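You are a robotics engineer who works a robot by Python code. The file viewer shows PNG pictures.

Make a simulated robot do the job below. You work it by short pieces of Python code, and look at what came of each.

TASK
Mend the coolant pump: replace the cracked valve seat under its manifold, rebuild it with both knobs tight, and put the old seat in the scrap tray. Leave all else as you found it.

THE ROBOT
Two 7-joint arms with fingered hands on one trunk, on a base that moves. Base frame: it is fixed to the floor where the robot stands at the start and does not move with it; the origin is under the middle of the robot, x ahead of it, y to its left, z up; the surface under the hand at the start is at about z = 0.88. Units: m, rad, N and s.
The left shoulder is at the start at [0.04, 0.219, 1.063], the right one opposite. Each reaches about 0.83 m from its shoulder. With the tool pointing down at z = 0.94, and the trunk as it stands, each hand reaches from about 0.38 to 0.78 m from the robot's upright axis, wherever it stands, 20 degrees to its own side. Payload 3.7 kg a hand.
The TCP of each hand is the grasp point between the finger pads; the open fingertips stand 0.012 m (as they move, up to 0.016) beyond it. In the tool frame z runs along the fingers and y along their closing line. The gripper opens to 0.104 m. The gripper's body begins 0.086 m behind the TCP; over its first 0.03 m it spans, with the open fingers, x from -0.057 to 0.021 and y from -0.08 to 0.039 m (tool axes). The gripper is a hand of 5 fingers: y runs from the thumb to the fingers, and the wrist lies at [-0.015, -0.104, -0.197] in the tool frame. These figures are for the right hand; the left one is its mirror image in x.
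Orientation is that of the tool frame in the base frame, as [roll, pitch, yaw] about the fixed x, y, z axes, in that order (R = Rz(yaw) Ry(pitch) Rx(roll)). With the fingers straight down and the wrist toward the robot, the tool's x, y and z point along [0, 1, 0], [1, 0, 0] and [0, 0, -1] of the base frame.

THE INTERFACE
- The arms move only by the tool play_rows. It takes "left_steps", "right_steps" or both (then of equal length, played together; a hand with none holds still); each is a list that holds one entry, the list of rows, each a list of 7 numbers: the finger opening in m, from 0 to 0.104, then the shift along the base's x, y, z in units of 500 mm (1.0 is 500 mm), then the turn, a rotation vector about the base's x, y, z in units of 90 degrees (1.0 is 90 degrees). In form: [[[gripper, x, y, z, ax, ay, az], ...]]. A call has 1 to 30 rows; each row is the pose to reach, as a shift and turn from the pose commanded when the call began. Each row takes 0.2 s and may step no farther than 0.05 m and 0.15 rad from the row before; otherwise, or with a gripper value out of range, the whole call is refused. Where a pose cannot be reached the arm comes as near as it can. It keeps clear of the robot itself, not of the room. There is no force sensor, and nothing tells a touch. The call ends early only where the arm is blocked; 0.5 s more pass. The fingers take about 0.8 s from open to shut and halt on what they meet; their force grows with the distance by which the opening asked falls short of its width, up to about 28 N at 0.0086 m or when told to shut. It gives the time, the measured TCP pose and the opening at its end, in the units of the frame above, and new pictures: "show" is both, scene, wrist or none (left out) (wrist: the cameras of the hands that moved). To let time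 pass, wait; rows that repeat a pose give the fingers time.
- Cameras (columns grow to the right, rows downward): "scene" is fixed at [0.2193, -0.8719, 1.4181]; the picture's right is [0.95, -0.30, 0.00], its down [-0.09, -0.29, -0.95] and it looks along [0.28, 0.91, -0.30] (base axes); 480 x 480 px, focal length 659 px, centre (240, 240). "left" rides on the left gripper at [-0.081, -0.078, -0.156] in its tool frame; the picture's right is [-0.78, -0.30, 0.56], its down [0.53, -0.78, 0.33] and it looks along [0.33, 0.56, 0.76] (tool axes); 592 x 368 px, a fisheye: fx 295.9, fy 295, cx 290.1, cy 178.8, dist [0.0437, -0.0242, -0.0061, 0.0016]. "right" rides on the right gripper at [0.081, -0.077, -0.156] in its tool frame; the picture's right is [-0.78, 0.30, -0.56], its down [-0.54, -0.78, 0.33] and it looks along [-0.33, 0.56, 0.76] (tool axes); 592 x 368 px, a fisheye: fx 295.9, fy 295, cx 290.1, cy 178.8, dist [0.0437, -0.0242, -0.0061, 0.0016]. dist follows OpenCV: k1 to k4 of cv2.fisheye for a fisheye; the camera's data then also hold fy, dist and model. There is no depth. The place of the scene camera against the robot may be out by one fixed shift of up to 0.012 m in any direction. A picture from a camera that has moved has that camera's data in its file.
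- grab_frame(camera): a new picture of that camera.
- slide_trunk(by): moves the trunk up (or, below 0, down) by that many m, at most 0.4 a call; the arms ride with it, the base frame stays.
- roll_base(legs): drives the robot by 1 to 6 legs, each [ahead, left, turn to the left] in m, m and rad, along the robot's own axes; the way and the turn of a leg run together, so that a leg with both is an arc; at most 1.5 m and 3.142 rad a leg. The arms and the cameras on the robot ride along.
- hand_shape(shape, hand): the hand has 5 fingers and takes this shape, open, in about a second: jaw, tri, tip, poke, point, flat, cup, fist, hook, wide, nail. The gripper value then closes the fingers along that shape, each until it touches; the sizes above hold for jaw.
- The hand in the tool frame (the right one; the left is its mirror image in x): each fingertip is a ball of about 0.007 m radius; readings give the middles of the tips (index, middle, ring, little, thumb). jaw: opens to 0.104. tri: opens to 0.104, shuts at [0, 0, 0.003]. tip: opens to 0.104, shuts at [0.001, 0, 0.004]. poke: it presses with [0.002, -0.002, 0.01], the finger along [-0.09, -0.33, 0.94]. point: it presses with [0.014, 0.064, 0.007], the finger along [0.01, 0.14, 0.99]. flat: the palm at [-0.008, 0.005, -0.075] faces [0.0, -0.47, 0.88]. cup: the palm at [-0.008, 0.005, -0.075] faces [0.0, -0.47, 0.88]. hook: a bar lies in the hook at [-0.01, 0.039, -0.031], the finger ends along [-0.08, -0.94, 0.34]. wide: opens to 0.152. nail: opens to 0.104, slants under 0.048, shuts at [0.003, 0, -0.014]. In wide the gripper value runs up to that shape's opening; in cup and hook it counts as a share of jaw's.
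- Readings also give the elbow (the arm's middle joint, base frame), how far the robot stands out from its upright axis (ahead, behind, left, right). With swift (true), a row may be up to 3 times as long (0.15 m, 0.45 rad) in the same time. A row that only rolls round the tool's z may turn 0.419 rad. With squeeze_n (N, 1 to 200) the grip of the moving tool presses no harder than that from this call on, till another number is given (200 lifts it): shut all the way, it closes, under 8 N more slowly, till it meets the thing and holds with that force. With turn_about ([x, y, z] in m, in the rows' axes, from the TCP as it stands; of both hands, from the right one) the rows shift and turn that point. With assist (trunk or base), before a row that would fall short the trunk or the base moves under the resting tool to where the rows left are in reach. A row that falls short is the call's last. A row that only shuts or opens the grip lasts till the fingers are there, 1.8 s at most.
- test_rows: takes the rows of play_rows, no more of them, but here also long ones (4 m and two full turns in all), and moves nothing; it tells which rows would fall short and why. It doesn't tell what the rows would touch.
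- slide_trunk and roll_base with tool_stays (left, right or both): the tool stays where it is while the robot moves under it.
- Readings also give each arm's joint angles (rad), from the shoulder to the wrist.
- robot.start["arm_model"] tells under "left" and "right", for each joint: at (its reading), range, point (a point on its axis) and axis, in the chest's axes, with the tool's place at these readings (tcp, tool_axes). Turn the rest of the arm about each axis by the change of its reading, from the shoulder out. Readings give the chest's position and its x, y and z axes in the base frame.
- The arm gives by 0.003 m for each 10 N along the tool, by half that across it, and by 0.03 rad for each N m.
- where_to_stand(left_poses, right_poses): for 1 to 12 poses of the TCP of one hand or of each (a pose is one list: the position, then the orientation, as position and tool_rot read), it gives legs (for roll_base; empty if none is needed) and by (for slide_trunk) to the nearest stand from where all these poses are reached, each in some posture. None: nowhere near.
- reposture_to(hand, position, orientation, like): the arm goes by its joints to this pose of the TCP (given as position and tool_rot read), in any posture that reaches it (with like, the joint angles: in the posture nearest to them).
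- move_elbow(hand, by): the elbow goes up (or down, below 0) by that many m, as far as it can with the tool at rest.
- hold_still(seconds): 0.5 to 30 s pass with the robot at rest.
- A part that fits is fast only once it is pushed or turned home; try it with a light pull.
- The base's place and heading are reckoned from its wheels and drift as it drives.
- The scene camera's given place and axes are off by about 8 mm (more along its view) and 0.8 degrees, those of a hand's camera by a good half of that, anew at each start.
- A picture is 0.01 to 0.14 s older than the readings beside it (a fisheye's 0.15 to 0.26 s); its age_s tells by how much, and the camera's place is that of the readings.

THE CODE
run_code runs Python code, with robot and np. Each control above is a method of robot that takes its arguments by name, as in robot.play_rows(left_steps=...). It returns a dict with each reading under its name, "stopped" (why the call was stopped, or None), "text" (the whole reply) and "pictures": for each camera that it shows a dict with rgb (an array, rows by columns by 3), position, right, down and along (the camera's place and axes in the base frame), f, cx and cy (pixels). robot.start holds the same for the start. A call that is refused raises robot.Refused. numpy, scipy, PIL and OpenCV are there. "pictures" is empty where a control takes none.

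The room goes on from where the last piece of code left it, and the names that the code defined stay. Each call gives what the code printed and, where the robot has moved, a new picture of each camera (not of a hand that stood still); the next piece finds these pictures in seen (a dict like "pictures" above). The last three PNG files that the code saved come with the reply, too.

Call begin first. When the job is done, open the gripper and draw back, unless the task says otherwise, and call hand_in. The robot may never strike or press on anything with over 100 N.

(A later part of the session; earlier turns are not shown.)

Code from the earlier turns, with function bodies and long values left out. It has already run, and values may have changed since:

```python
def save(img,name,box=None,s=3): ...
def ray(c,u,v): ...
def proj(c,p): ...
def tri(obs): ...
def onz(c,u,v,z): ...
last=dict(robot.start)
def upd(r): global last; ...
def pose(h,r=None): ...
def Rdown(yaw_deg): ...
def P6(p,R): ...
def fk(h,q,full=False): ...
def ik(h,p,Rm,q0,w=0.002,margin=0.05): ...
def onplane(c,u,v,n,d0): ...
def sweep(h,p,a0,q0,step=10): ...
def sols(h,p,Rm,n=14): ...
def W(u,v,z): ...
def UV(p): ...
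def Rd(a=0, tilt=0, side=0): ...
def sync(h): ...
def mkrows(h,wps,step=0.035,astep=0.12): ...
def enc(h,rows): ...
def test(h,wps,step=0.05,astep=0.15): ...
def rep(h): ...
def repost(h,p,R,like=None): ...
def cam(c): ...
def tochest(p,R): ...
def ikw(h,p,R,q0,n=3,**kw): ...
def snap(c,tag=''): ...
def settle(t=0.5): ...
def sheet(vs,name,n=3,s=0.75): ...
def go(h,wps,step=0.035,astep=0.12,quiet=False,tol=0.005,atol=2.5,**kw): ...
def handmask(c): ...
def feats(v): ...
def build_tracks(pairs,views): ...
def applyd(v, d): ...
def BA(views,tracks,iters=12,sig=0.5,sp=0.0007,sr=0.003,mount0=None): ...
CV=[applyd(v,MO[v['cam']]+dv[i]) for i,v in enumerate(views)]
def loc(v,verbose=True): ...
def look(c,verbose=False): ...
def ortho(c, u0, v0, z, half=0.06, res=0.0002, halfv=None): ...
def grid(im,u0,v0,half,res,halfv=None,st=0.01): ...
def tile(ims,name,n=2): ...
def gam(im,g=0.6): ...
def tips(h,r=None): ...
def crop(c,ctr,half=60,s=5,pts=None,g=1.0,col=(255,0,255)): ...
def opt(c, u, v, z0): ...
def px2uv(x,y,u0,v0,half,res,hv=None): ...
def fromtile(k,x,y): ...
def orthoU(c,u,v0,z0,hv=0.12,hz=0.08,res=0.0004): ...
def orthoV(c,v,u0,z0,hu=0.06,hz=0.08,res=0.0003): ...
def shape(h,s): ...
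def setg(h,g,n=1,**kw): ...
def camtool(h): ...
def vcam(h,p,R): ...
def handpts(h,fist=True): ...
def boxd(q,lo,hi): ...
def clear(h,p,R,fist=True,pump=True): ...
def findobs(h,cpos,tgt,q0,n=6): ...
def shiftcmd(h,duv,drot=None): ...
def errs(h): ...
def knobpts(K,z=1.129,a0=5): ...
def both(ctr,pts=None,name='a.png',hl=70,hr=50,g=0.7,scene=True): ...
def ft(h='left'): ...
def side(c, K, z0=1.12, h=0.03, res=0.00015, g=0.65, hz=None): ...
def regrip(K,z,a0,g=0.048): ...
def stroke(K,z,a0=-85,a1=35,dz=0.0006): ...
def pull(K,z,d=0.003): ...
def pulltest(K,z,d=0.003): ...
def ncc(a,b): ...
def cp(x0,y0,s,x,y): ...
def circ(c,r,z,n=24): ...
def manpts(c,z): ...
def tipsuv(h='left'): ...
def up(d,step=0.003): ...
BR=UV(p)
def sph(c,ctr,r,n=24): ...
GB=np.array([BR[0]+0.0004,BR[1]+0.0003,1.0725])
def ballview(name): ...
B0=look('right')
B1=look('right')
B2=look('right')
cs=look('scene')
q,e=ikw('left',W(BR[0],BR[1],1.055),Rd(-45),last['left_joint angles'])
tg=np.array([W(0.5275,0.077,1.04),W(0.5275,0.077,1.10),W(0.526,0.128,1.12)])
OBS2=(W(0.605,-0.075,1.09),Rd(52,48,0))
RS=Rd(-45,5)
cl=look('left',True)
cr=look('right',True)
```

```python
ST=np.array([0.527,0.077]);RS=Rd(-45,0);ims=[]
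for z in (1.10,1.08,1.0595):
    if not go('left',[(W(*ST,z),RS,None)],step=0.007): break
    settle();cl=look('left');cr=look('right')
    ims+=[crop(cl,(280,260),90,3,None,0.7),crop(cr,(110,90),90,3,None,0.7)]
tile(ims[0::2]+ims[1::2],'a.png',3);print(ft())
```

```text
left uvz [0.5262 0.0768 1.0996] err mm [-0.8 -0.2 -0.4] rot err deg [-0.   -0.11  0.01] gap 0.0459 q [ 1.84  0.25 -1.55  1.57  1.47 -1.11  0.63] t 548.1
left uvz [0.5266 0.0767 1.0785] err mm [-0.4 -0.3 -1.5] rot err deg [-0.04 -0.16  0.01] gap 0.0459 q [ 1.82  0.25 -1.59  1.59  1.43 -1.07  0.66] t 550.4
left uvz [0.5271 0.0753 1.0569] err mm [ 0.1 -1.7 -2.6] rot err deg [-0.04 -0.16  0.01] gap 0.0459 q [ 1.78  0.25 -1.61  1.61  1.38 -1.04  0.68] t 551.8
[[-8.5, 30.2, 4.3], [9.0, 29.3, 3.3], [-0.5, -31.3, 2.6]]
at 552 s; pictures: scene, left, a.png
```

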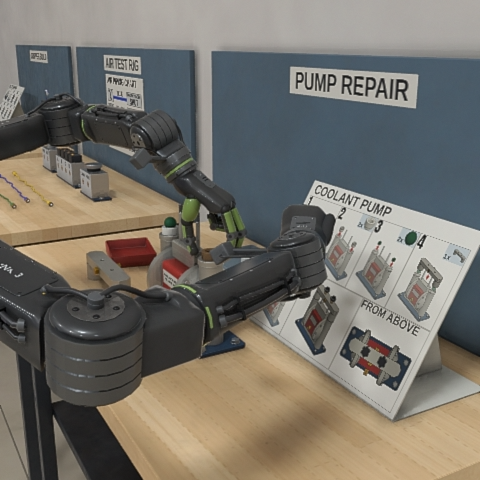

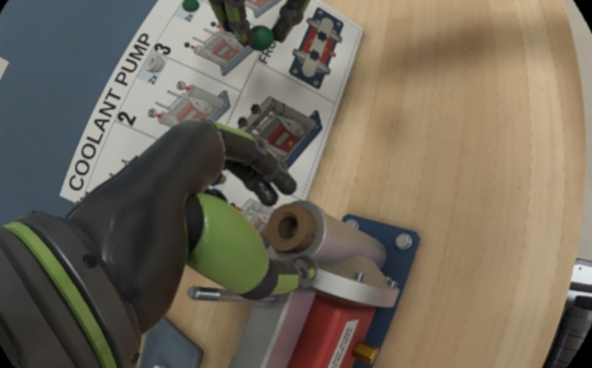

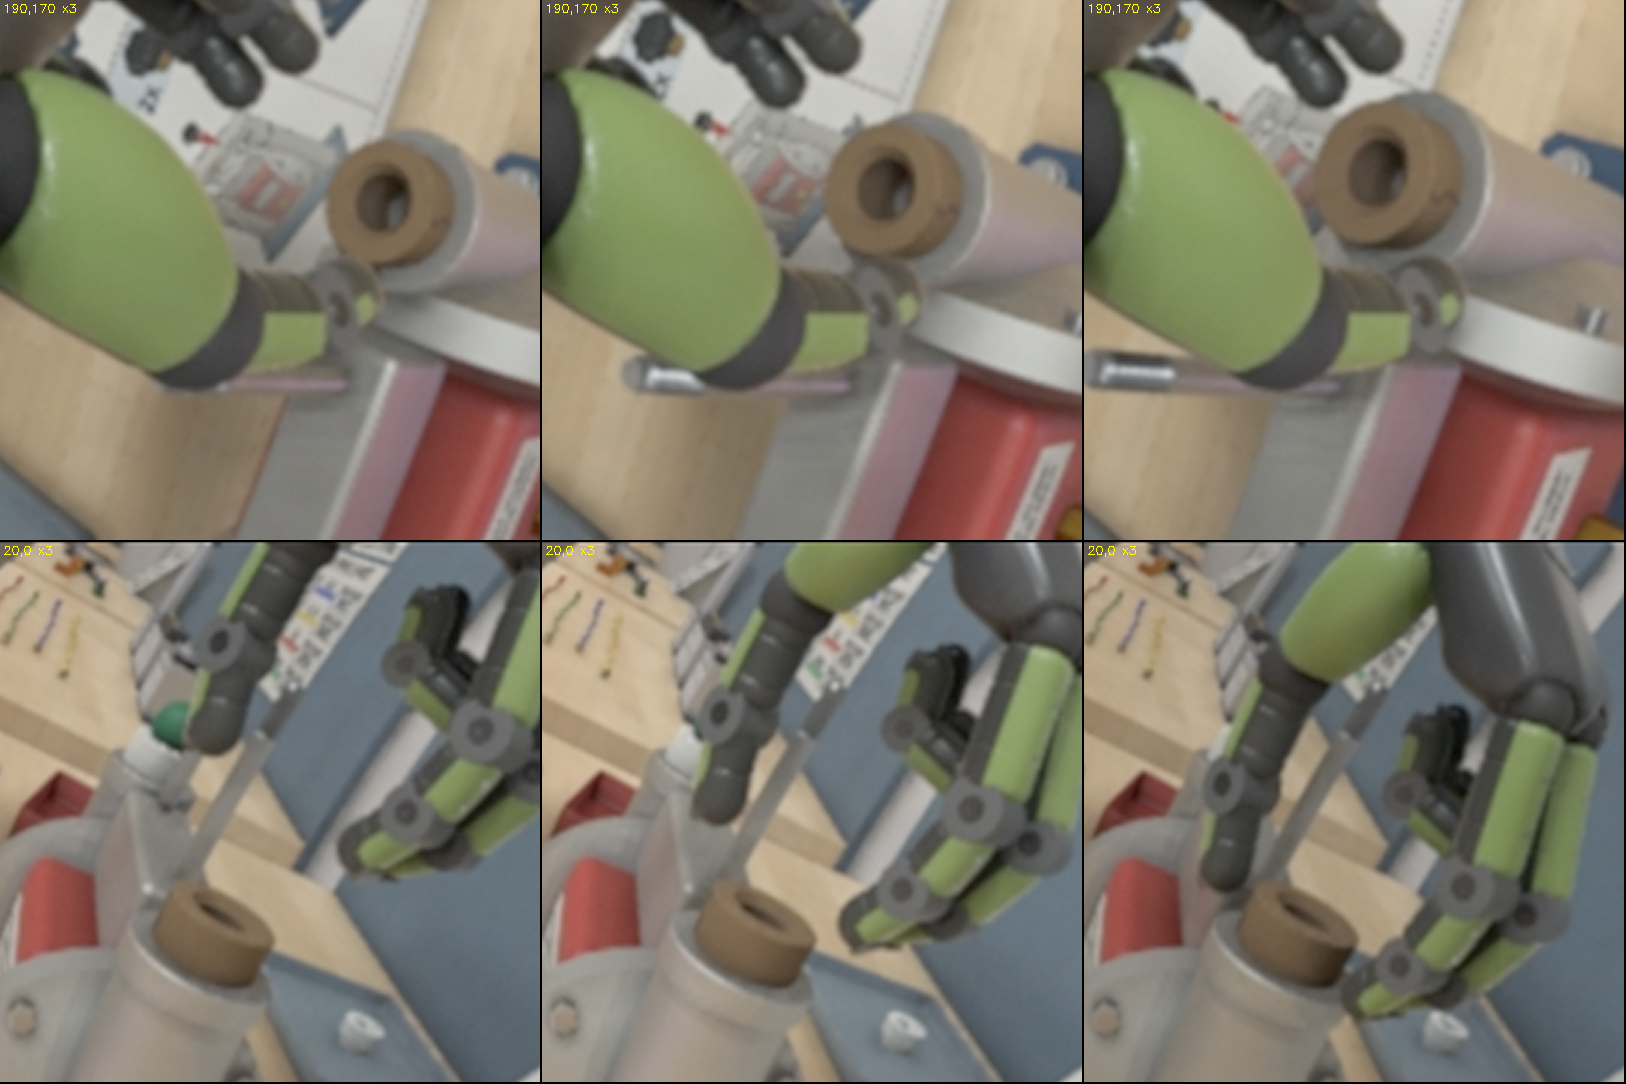

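```python
print(setg('left',0.0,3,squeeze_n=10),ft());rep('left')
O0=(look('left'),look('right'))
go('left',[(W(*ST,1.0595+0.006),None,None)],step=0.002);settle();O1=(look('left'),look('right'))
go('left',[(W(*ST,1.0595+0.018),None,None)],step=0.003);settle();O2=(look('left'),look('right'));print(ft())
tile([crop(o[0],(290,230),50,5,None,0.7) for o in (O0,O1,O2)]+[side(o[1],ST,1.06,0.03,0.00012) for o in (O0,O1,O2)],'a.png',3)
print(last['right_finger_gap'])
```

```text
0.0244 [[-8.8, 18.3, 3.3], [9.4, 19.0, 4.1], [-0.6, -22.4, 3.0]]
left uvz [0.527  0.0754 1.0573] err mm [-0.  -1.6 -2.2] rot err deg [-0.04 -0.16  0.01] gap 0.0244 q [ 1.78  0.25 -1.61  1.61  1.38 -1.04  0.68] t 554.0
left uvz [0.5267 0.0769 1.064 ] err mm [-0.3 -0.1 -1.5] rot err deg [-0.04 -0.16  0.01] gap 0.0248 q [ 1.79  0.26 -1.6   1.61  1.39 -1.05  0.67] t 555.1
left uvz [0.5261 0.0776 1.0749] err mm [-0.9  0.6 -2.6] rot err deg [ 0.11 -0.25  0.06] gap 0.025 q [ 1.8   0.25 -1.58  1.6   1.41 -1.07  0.66] t 556.8
[[-8.8, 18.3, 3.3], [9.4, 19.0, 4.1], [-0.6, -22.4, 3.0]]
0.0188
at 557 s; pictures: scene, left, a.png
```

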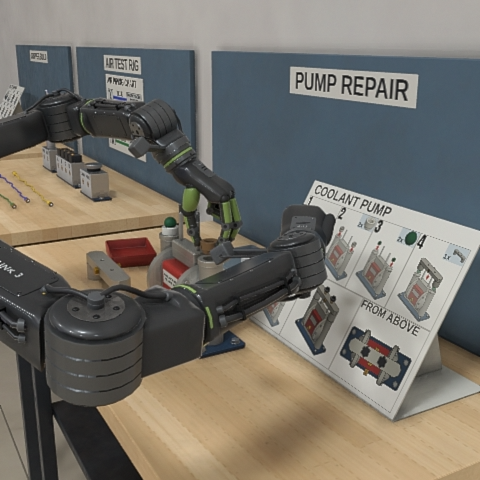

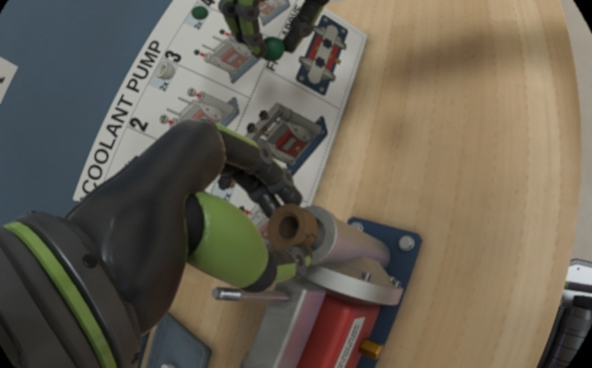

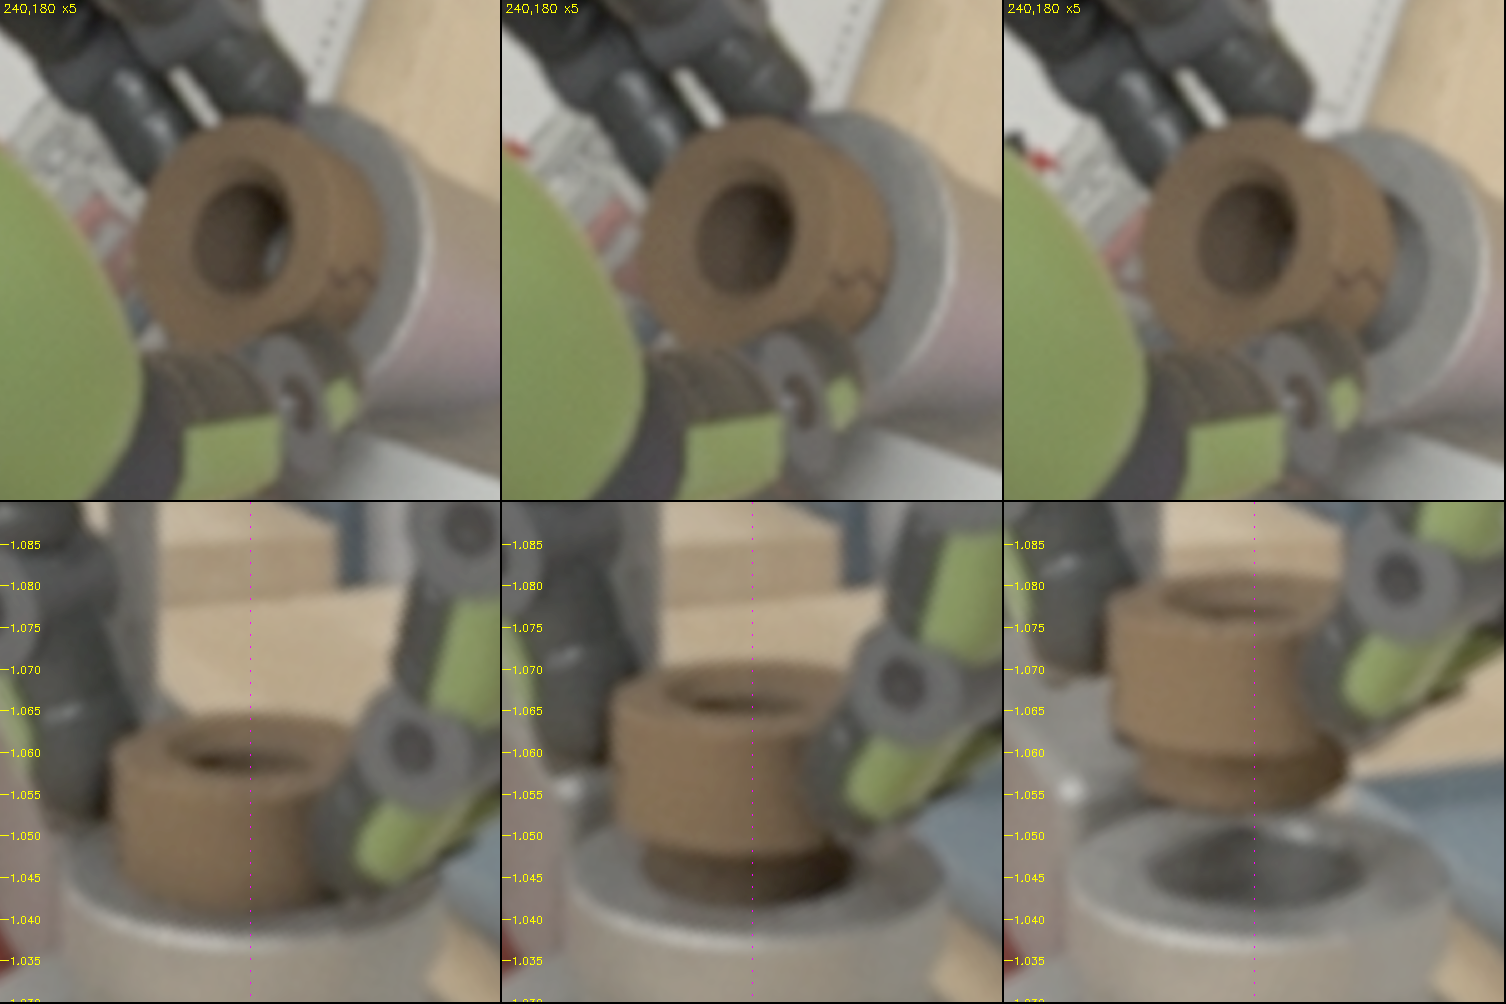

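```python
go('left',[(W(*ST,1.15),None,None)],step=0.012);settle();PO=look('left',True)
RT=np.array([0.565,0.622])
wp=[(W(*ST,1.19),None,None),(W(0.56,0.45,1.17),Rd(-55),None),(W(*RT,1.08),Rd(-80),None),(W(*RT,0.98),None,None)]
print(test('left',wp+[(W(*RT,0.906),None,None)]))
go('left',wp,step=0.03);settle();cl=look('left',True)
tile([grid(ortho(PO,*ST,1.0455,0.03,0.00012),*ST,0.03,0.00012),grid(ortho(cl,*RT,0.914,0.1,0.0004),*RT,0.1,0.0004,st=0.02),grid(ortho(CV[12],*RT,0.914,0.1,0.0004),*RT,0.1,0.0004,st=0.02)],'a.png',3)
```

```text
left uvz [0.5255 0.0766 1.1479] err mm [-1.5 -0.4 -2.1] rot err deg [ 0.03 -0.27  0.18] gap 0.0242 q [ 1.91  0.23 -1.5   1.5   1.55 -1.18  0.58] t 559.1
loc left 152 med 0.24 [-0.5 -0.2  1.1 -0.9  1.  -0.1]
every row is in reach
left fingertips at the last pose, as now bent (base frame): [[0.431, 0.7, 0.901], [0.447, 0.705, 0.901], [0.454, 0.734, 0.97], [0.465, 0.738, 0.975], [0.423, 0.739, 0.902]]
left uvz [0.5634 0.6219 0.9797] err mm [-1.6 -0.1 -0.3] rot err deg [-0.22 -0.15 -0.  ] gap 0.0256 q [ 1.47  0.92 -1.33  0.64  2.06 -1.67 -1.64] t 566.5
loc: few 1
at 567 s; pictures: scene, left, a.png
```

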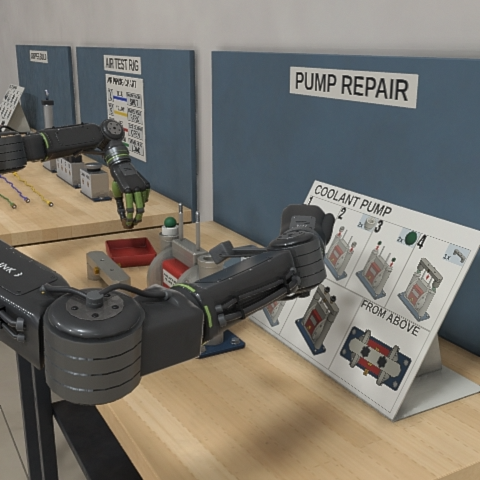

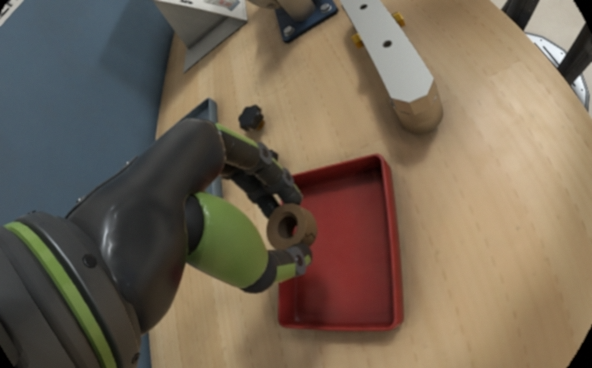

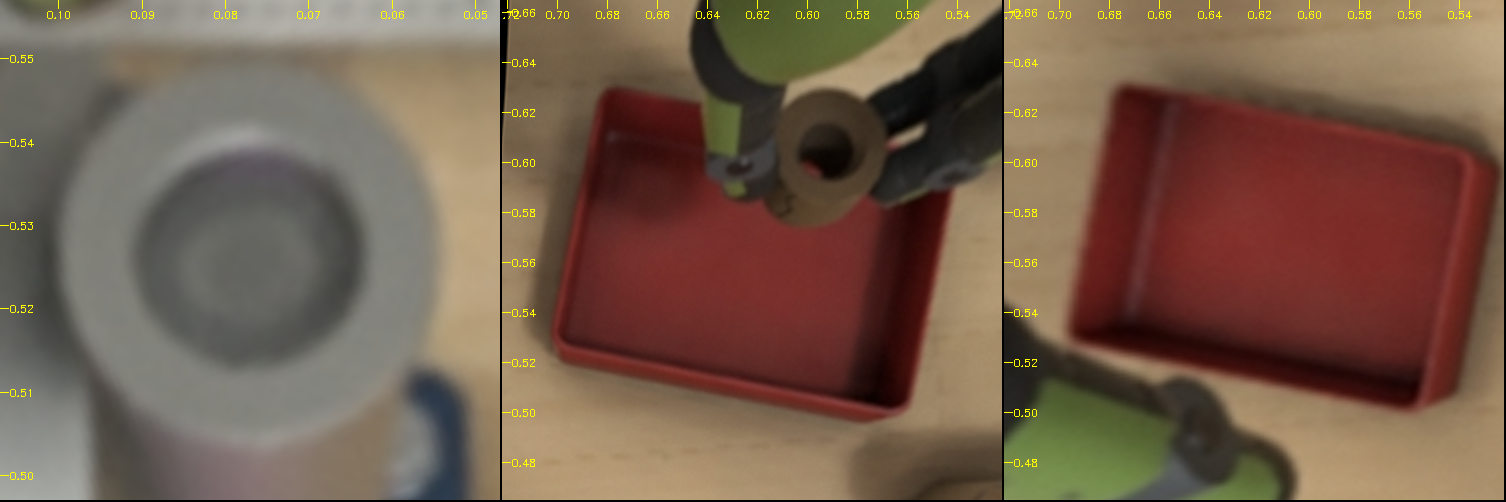

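```python
RT=np.array([0.565,0.619])
go('left',[(W(*RT,0.915),None,None)],step=0.012)
for z in (0.910,0.908,0.906,0.9045):
    go('left',[(W(*RT,z),None,None)]*2)
for g in (0.026,0.034,0.043): setg('left',g,1)
go('left',[(W(*RT,0.98),None,None)],step=0.012);settle()
cl=look('left');cs=look('scene')
tile([crop(cl,(330,240),100,3,None,0.7),crop(cs,(130,250),37,8,None,0.8),crop(CV[10],proj(CV[10],W(*RT,0.9)),50,6,None,0.7)],'a.png',3)
```

```text
left uvz [0.5635 0.6191 0.9145] err mm [-1.5  0.1 -0.5] rot err deg [-0.31 -0.24 -0.  ] gap 0.0256 q [ 1.33  0.89 -1.29  0.6   2.06 -1.58 -1.72] t 568.6
left uvz [0.5633 0.6191 0.9092] err mm [-1.7  0.1 -0.8] rot err deg [-0.22 -0.15 -0.  ] gap 0.0256 q [ 1.32  0.88 -1.29  0.59  2.06 -1.58 -1.73] t 569.0
left uvz [0.5635 0.6191 0.9072] err mm [-1.5  0.1 -0.8] rot err deg [-0.22 -0.15 -0.  ] gap 0.0256 q [ 1.31  0.88 -1.29  0.58  2.06 -1.57 -1.74] t 569.5
left uvz [0.5619 0.6183 0.9053] err mm [-3.1 -0.7 -0.7] rot err deg [-0.22 -0.15 -0.  ] gap 0.0256 q [ 1.31  0.88 -1.29  0.58  2.06 -1.57 -1.74] t 570.0
left uvz [0.5638 0.6195 0.9041] err mm [-1.2  0.5 -0.4] rot err deg [-0.31 -0.24 -0.  ] gap 0.026 q [ 1.31  0.87 -1.29  0.56  2.06 -1.57 -1.75] t 571.1
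left uvz [0.563  0.6176 0.9789] err mm [-2.  -1.4 -1.1] rot err deg [-0.2 -0.2 -0. ] gap 0.0416 q [ 1.46  0.92 -1.33  0.66  2.06 -1.66 -1.62] t 575.2
at 576 s; pictures: scene, left, a.png
```

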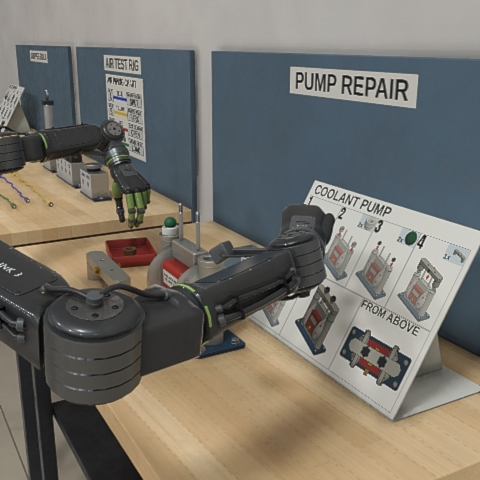

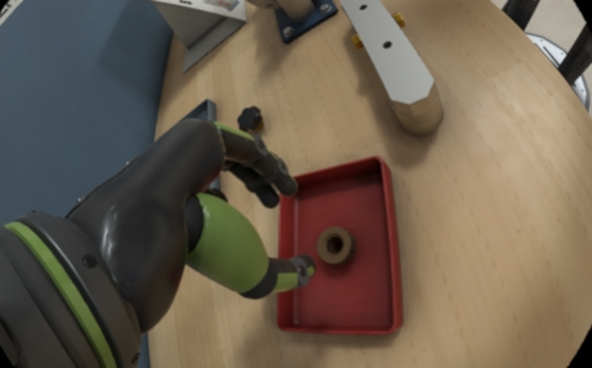

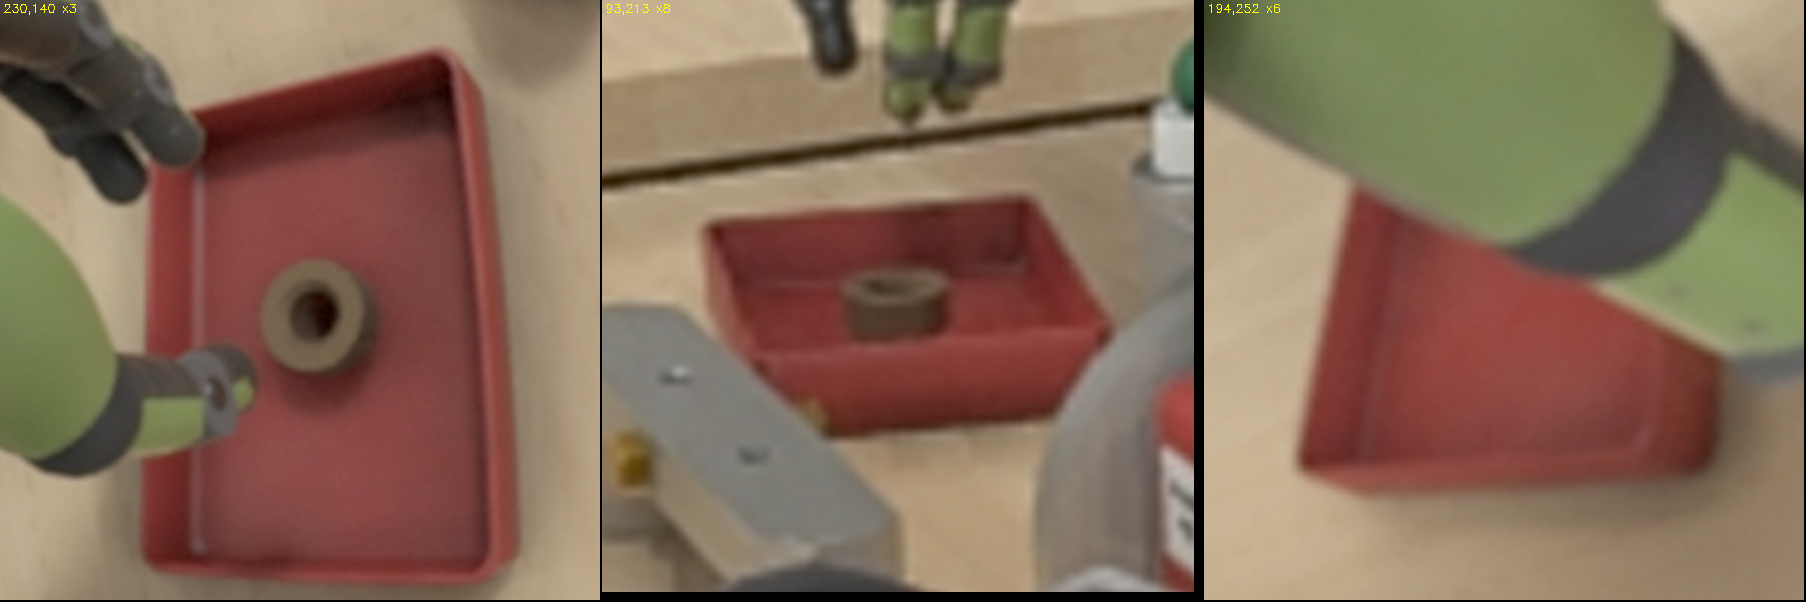

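```python
RN=Rd(5,6);SN2=np.array([0.7935,0.4195])
wp=[(W(*RT,1.04),None,0.048),(W(0.68,0.5,1.04),Rd(-20,6),None),(W(*SN2,0.97),RN,None),(W(*SN2,0.945),None,None)]
print(test('left',wp+[(W(*SN2,0.905),None,None)]))
go('left',wp);settle();c1=look('left',True)
tile([grid(ortho(c1,*SN2,0.906,0.03,0.00012),*SN2,0.03,0.00012),crop(c1,(300,230),62,4,circ(SN2,0.0167,0.906),0.8)],'a.png')
```

```text
every row is in reach
left fingertips at the last pose, as now bent (base frame): [[0.727, 0.565, 0.903], [0.721, 0.581, 0.903], [0.677, 0.586, 0.958], [0.672, 0.597, 0.965], [0.669, 0.558, 0.898]]
left uvz [0.7914 0.4197 0.947 ] err mm [-2.1  0.2  2. ] rot err deg [ 0.15 -0.31 -0.09] gap 0.0471 q [ 1.46  0.36 -1.55  0.61  1.19 -0.78  0.5 ] t 579.5
loc: few 3
at 580 s; pictures: scene, left, a.png
```

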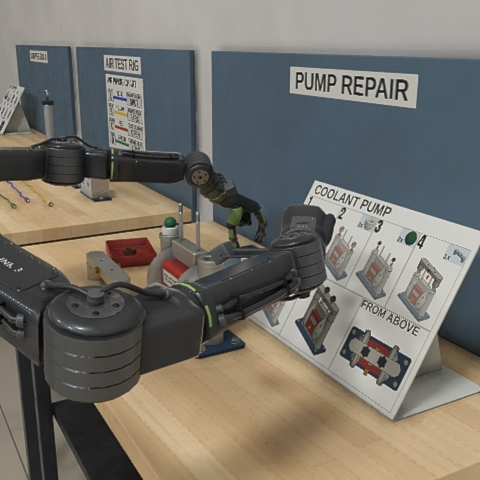

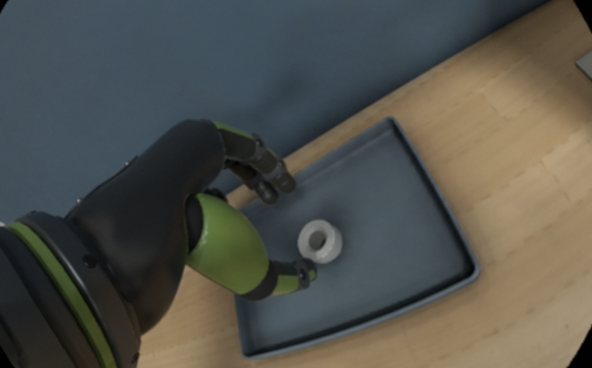

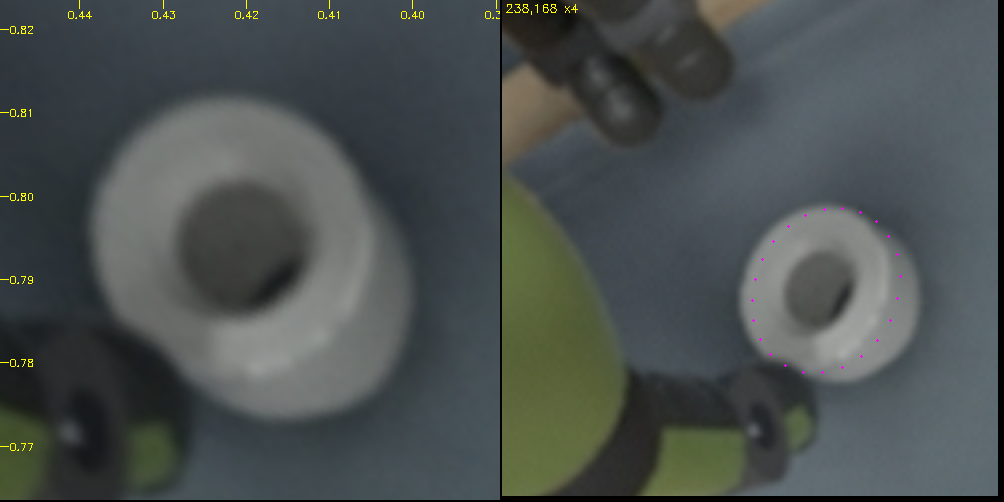

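```python
SN2=np.array([0.795,0.4208])
go('left',[(W(*SN2,0.92),None,None)],step=0.01);go('left',[(W(*SN2,0.9055),None,None)],step=0.005);settle()
c1=look('left');p,R=pose('left')
tile([crop(c1,(290,230),50,5,circ(UV(p),0.0167,p[2]+0.001),0.8),crop(O0[0],(290,230),50,5,circ(UV(O0[0]['tcp']['left'][0]),0.0167,O0[0]['tcp']['left'][0][2]+0.001),0.8)],'a.png');print(tipsuv())
```

```text
left uvz [0.7937 0.4224 0.9212] err mm [-1.3  1.6  1.2] rot err deg [ 0.12 -0.2  -0.09] gap 0.0471 q [ 1.42  0.32 -1.53  0.53  1.2  -0.73  0.45] t 581.5
left uvz [0.7949 0.4208 0.9051] err mm [-0.1  0.  -0.4] rot err deg [ 0.12 -0.2  -0.09] gap 0.0471 q [ 1.39  0.29 -1.52  0.46  1.21 -0.7   0.42] t 582.5
[[0.8266, 0.4148, 0.9046], [0.8247, 0.4323, 0.9041], [0.7795, 0.4446, 0.9589], [0.7768, 0.4567, 0.9651], [0.7639, 0.4179, 0.8984]]
at 583 s; pictures: scene, left, a.png
```

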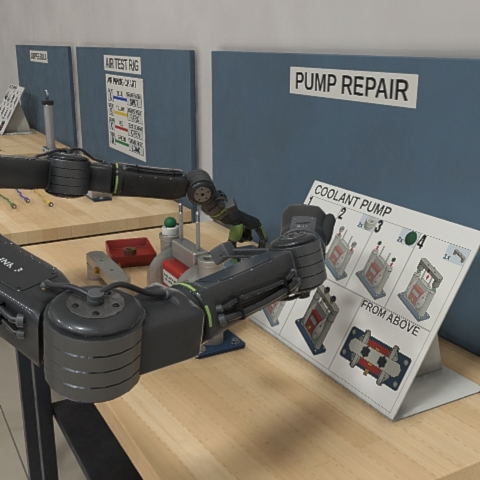

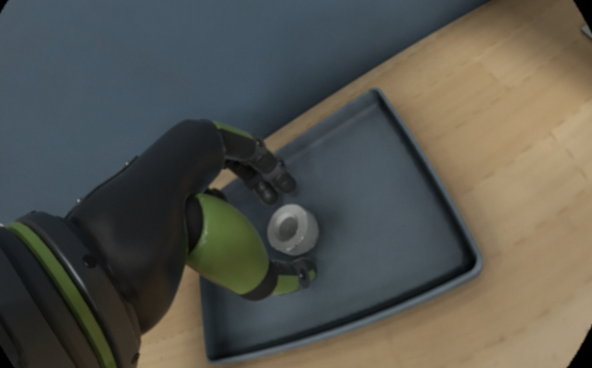

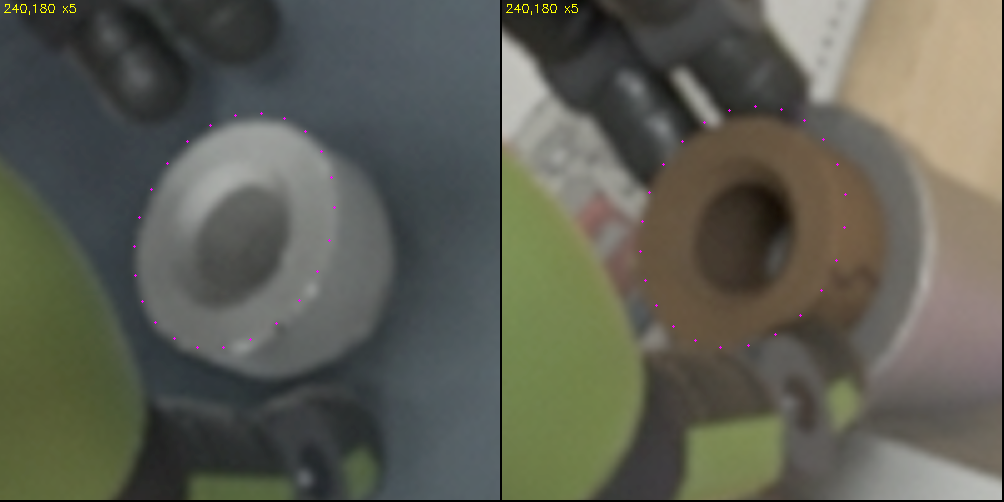

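```python
go('left',[(W(*SN2,0.9043),None,None)]*2)
N0=look('left')
print(setg('left',0.0,3,squeeze_n=10),ft());rep('left');N1=look('left')
go('left',[(W(*SN2,0.915),None,None)],step=0.003);go('left',[(W(*SN2,0.95),None,None)],step=0.01);settle();N2=look('left');print(ft())
tile([crop(c,(290,230),50,5,None,0.8) for c in (N0,N1,N2)],'a.png',3)
```

```text
left uvz [0.7948 0.421  0.9052] err mm [-0.2  0.2  0.9] rot err deg [ 0.12 -0.2  -0.09] gap 0.0471 q [ 1.39  0.29 -1.52  0.46  1.21 -0.7   0.42] t 583.5
0.025 [[-9.2, 19.3, 3.6], [9.4, 18.7, 3.8], [-1.5, -21.4, 3.3]]
left uvz [0.7941 0.4211 0.9057] err mm [-0.9  0.3  1.4] rot err deg [ 0.12 -0.2  -0.09] gap 0.025 q [ 1.39  0.29 -1.52  0.46  1.21 -0.69  0.41] t 585.2
left uvz [0.7939 0.42   0.9135] err mm [-1.1 -0.8 -1.5] rot err deg [ 0.12 -0.2  -0.09] gap 0.0258 q [ 1.4   0.31 -1.52  0.5   1.19 -0.71  0.44] t 586.5
left uvz [0.7944 0.4209 0.9496] err mm [-0.6  0.1 -0.4] rot err deg [ 0.12 -0.2  -0.09] gap 0.0258 q [ 1.45  0.34 -1.5   0.57  1.18 -0.78  0.46] t 587.9
[[-8.5, 18.3, 2.9], [8.7, 19.4, 4.2], [0.2, -23.1, 3.0]]
at 588 s; pictures: scene, left, a.png
```

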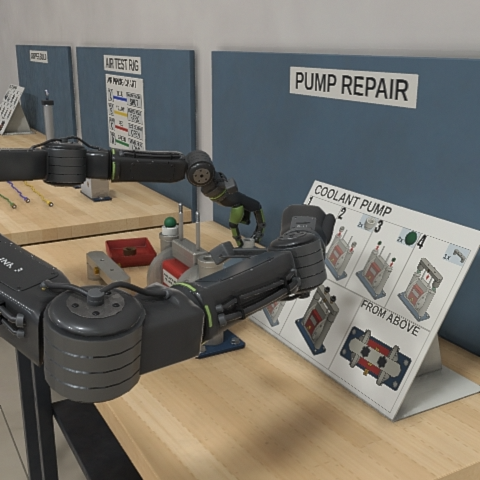

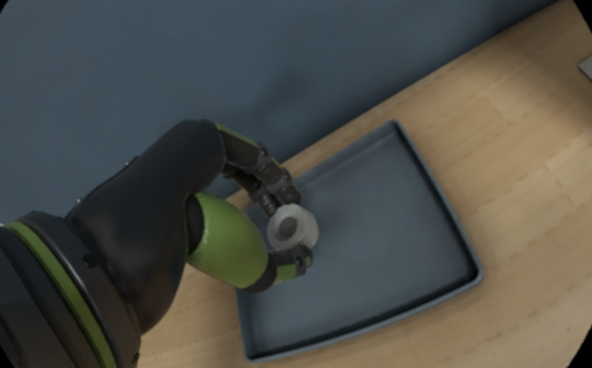

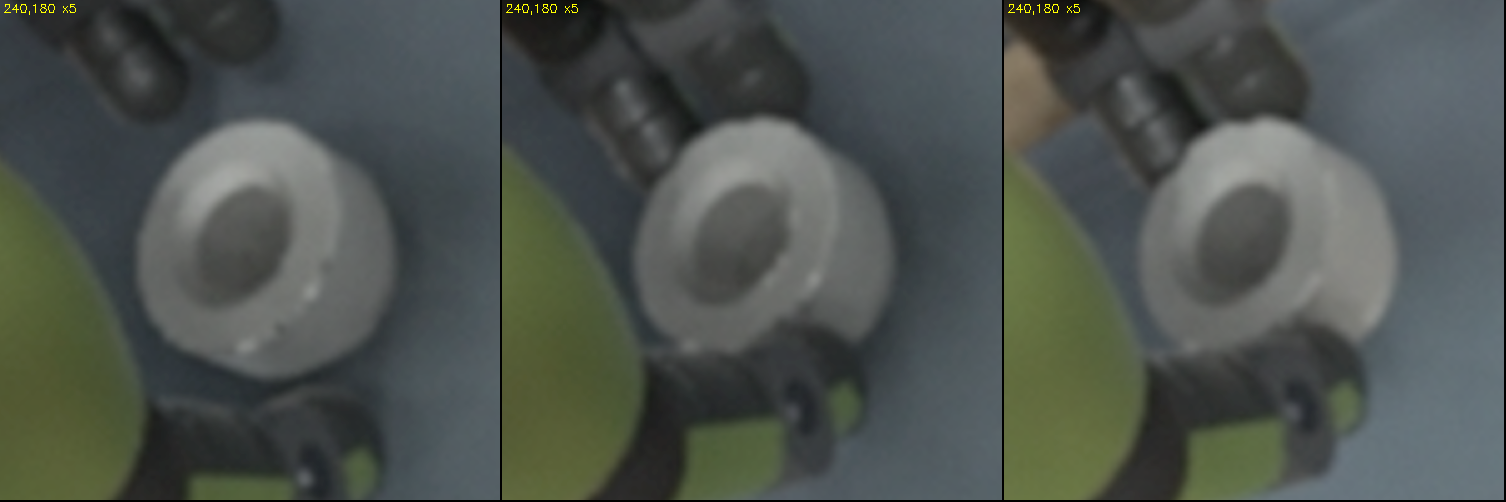

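```python
RS=Rd(-48,6);ST=np.array([0.5268,0.0771])
wp=[(W(0.74,0.43,1.02),None,None),(W(0.62,0.42,1.19),Rd(-15,6),None),(W(0.53,0.22,1.19),Rd(-35,6),None),(W(*ST,1.19),RS,None),(W(*ST,1.12),None,None)]
go('left',wp,step=0.03,astep=0.1);go('left',[(W(*ST,1.08),None,None)],step=0.008);settle()
cl=look('left',True);cr=look('right',True)
def seatpts(c,ztop): return np.vstack([circ(c,0.0166,ztop),circ(c,0.0166,ztop-0.014),circ(c,0.0125,ztop-0.022)])
tile([crop(cl,(295,230),50,5,np.vstack([circ(ST,0.0166,1.081),circ(ST,0.0166,1.067),circ(ST,0.023,1.0455)]),0.8),side(cr,ST,1.06,0.03,0.00012),crop(O2[0],(295,230),50,5,np.vstack([circ(ST,0.0166,1.077),circ(ST,0.0166,1.063),circ(ST,0.023,1.0455)]),0.8)],'a.png',3)
```

```text
left uvz [0.5268 0.0779 1.1186] err mm [-0.   0.8 -1.4] rot err deg [ 0.02 -0.07 -0.03] gap 0.0251 q [ 1.76  0.3  -1.46  1.65  1.36 -1.08  0.61] t 595.0
left uvz [0.5273 0.0764 1.0791] err mm [ 0.5 -0.7 -0.9] rot err deg [ 0.02 -0.07 -0.03] gap 0.0251 q [ 1.71  0.31 -1.51  1.68  1.29 -1.02  0.65] t 596.3
loc left 154 med 0.35 [-0.3  0.6 -0.2 -1.2 -1.2  0.2]
loc right 145 med 0.59 [ 0.3 -1.6  0.4  1.6  0.8 -1.5]
at 597 s; pictures: scene, left, a.png
```

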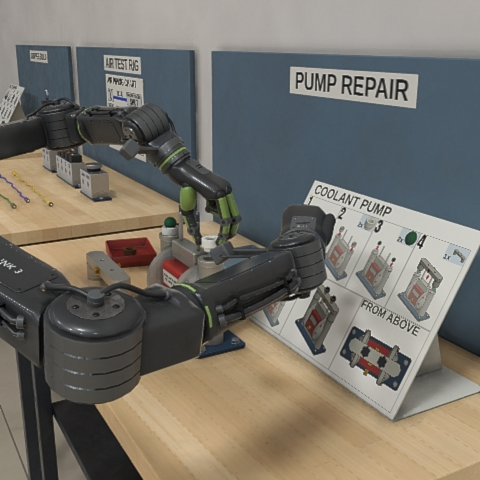

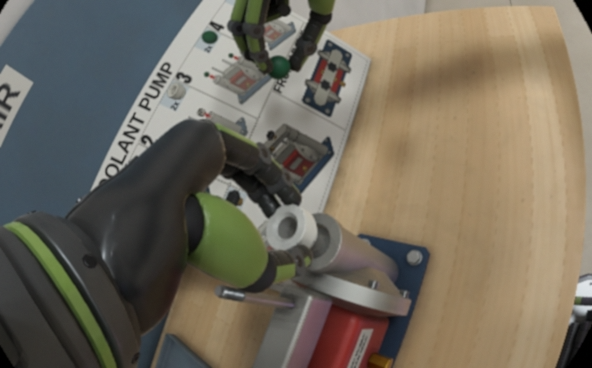

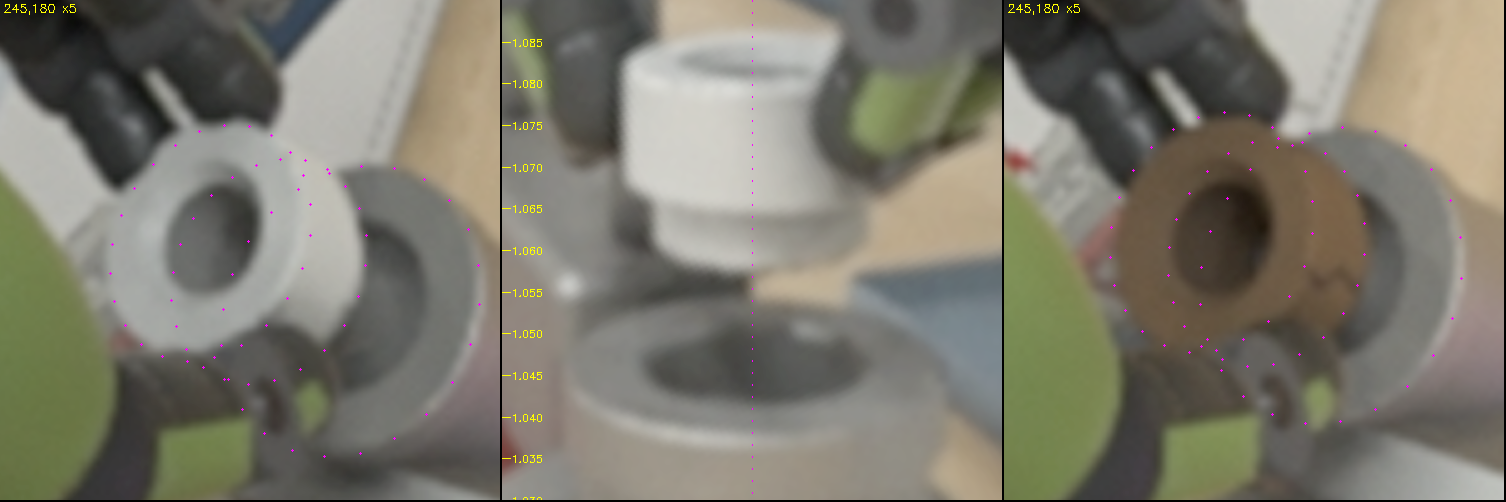

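```python
ST2=ST+np.array([-0.0004,0.0002]);ims=[]
for z in (1.068,1.063,1.060,1.058):
    ok=go('left',[(W(*ST2,z),None,None)]*2,step=0.002);settle();ims.append(side(look('right'),ST,1.06,0.03,0.00015))
    if errs('left')[2]>1.5 or not ok: break
cl=look('left');ims.append(crop(cl,(295,230),40,5,None,0.8))
tile(ims,'a.png',3)
```

```text
left uvz [0.5263 0.0787 1.067 ] err mm [-0.1  1.4 -1. ] rot err deg [ 0.02 -0.07 -0.03] gap 0.0251 q [ 1.69  0.32 -1.52  1.7   1.25 -1.01  0.66] t 598.7
left uvz [0.526  0.0771 1.0636] err mm [-0.4 -0.2  0.6] rot err deg [-0.14 -0.1  -0.09] gap 0.0253 q [ 1.68  0.32 -1.53  1.7   1.24 -1.    0.67] t 600.1
left uvz [0.5257 0.0765 1.0605] err mm [-0.7 -0.8  0.5] rot err deg [-0.02 -0.12  0.03] gap 0.0255 q [ 1.68  0.32 -1.53  1.7   1.24 -1.    0.67] t 601.3
left uvz [0.5262 0.0769 1.0582] err mm [-0.2 -0.4  0.2] rot err deg [-0.06 -0.09  0.03] gap 0.0257 q [ 1.67  0.32 -1.53  1.7   1.23 -1.    0.67] t 602.4
at 603 s; pictures: scene, left, a.png
```

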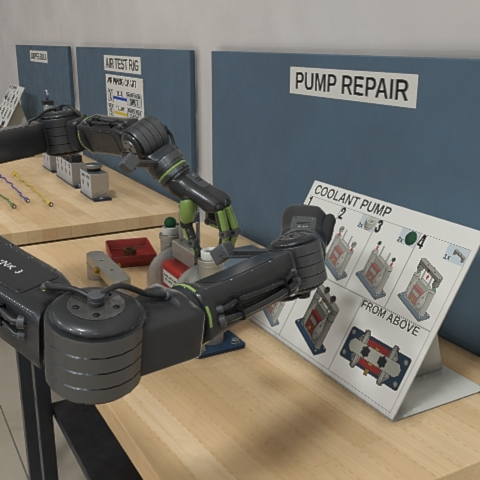

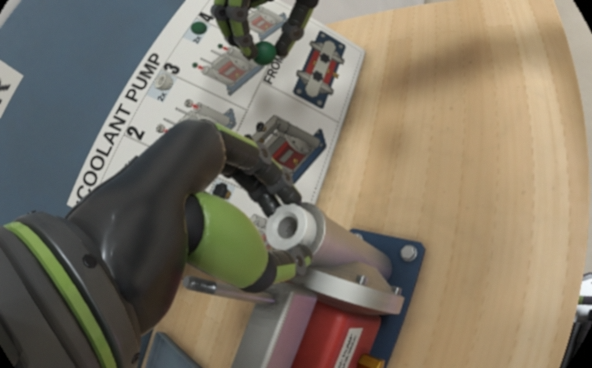

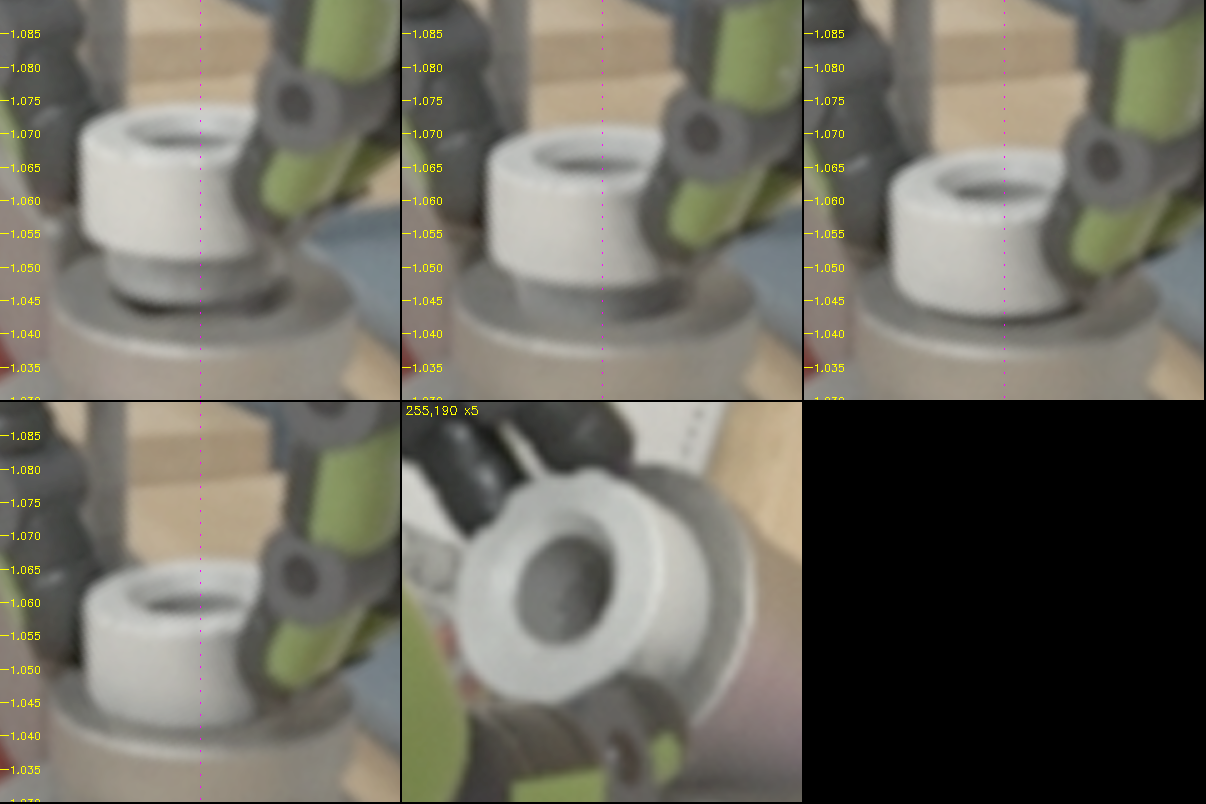

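```python
go('left',[(W(*ST2,1.0565),None,None)]*2)
for g in (0.026,0.034,0.046): setg('left',g,1)
go('left',[(W(*ST2,1.10),None,None)],step=0.007);go('left',[(W(*ST2,1.14),None,None)],step=0.015);settle()
cl=look('left',True);cr=look('right',True)
tile([side(cr,ST,1.06,0.03,0.00012),side(O0[1],ST,1.06,0.03,0.00012),grid(ortho(cl,*ST,1.0595,0.03,0.00012),*ST,0.03,0.00012)],'a.png',3)
```

```text
left uvz [0.5262 0.077  1.0579] err mm [-0.2 -0.3  1.4] rot err deg [-0.06 -0.09  0.03] gap 0.0258 q [ 1.67  0.32 -1.53  1.7   1.23 -1.    0.68] t 603.3
left uvz [0.5263 0.077  1.0991] err mm [-0.1 -0.3 -0.9] rot err deg [-0.03 -0.04 -0.03] gap 0.0465 q [ 1.75  0.31 -1.5   1.67  1.33 -1.04  0.64] t 607.6
left uvz [0.5238 0.0762 1.1399] err mm [-2.6 -1.1 -0.1] rot err deg [-0.03 -0.04 -0.03] gap 0.0465 q [ 1.81  0.3  -1.44  1.62  1.41 -1.11  0.59] t 608.5
loc left 152 med 0.27 [-0.5 -0.5 -0.   0.3  0.3  1.4]
loc right 134 med 0.6 [ 0.2 -1.6  0.5  0.9  1.  -1.5]
at 609 s; pictures: scene, left, a.png
```

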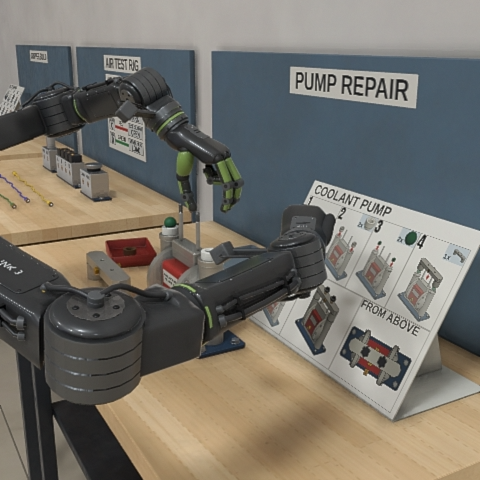

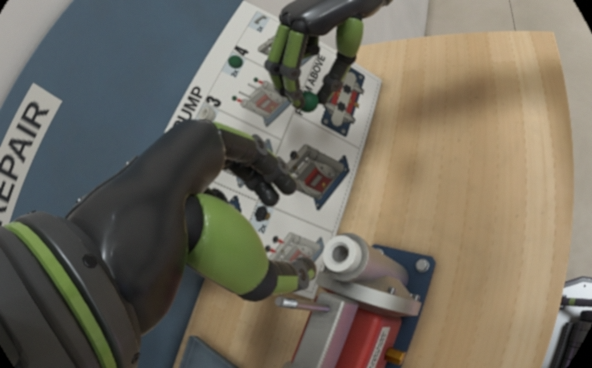

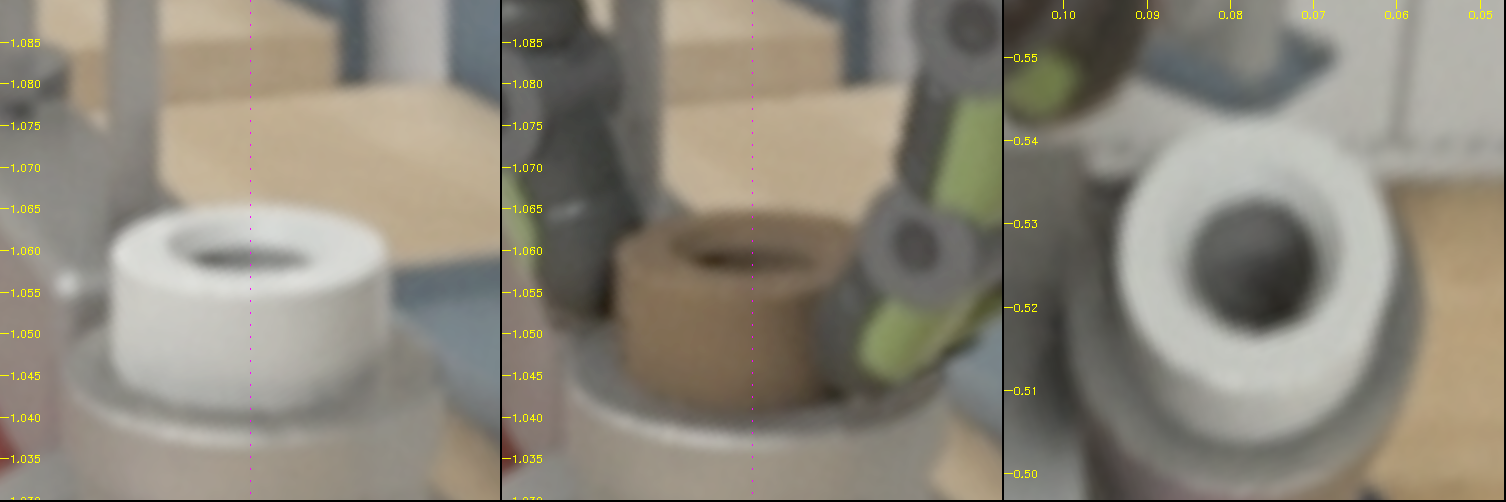

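```python
go('left',[(W(*ST2,1.19),None,None),(W(0.54,0.25,1.2),Rd(-25),None),(W(0.52,0.42,1.18),Rd(-10),None)])
go('right',[(W(0.58,-0.06,1.13),Rd(30,25,0),None),(W(0.54,0.02,1.14),Rd(10),None),(W(GB[0],GB[1],1.12),None,None)],step=0.025,astep=0.08)
GB2=np.array([GB[0]-0.0012,GB[1],GB[2]])
go('right',[(W(GB2[0],GB2[1],GB[2]+0.012),None,None)],step=0.007);settle()
cr=look('right',True);cs=look('scene')
b=W(0.5264,0.0771,1.068+0.012)
tile([crop(c,proj(c,b),h,s,np.vstack([sph(c,b,0.012),circ((0.5264,0.0771),0.0166,1.0595)]),0.7) for c,h,s in((cr,56,5),(cs,28,10))],'a.png',2)
```

```text
left uvz [0.5199 0.4181 1.1787] err mm [-0.1 -1.9 -1.3] rot err deg [-0.06  0.15  0.01] gap 0.0465 q [ 1.96  1.05 -1.44  1.87  1.49 -1.44  0.67] t 611.9
right uvz [0.5284 0.0767 1.1201] err mm [ 0.5 -0.5  0.1] rot err deg [-0.12  0.3   0.13] gap 0.0177 q [ 1.97  0.65 -1.65  1.9   1.35 -1.32  1.13] t 616.5
right uvz [0.5275 0.0765 1.0849] err mm [ 0.8 -0.7  0.4] rot err deg [-0.12  0.3   0.13] gap 0.0189 q [ 1.9   0.66 -1.68  1.95  1.26 -1.29  1.18] t 618.0
loc right 157 med 0.39 [-1.1 -0.9  0.2  0.8  0.6 -0.3]
at 619 s; pictures: scene, right, left, a.png
```

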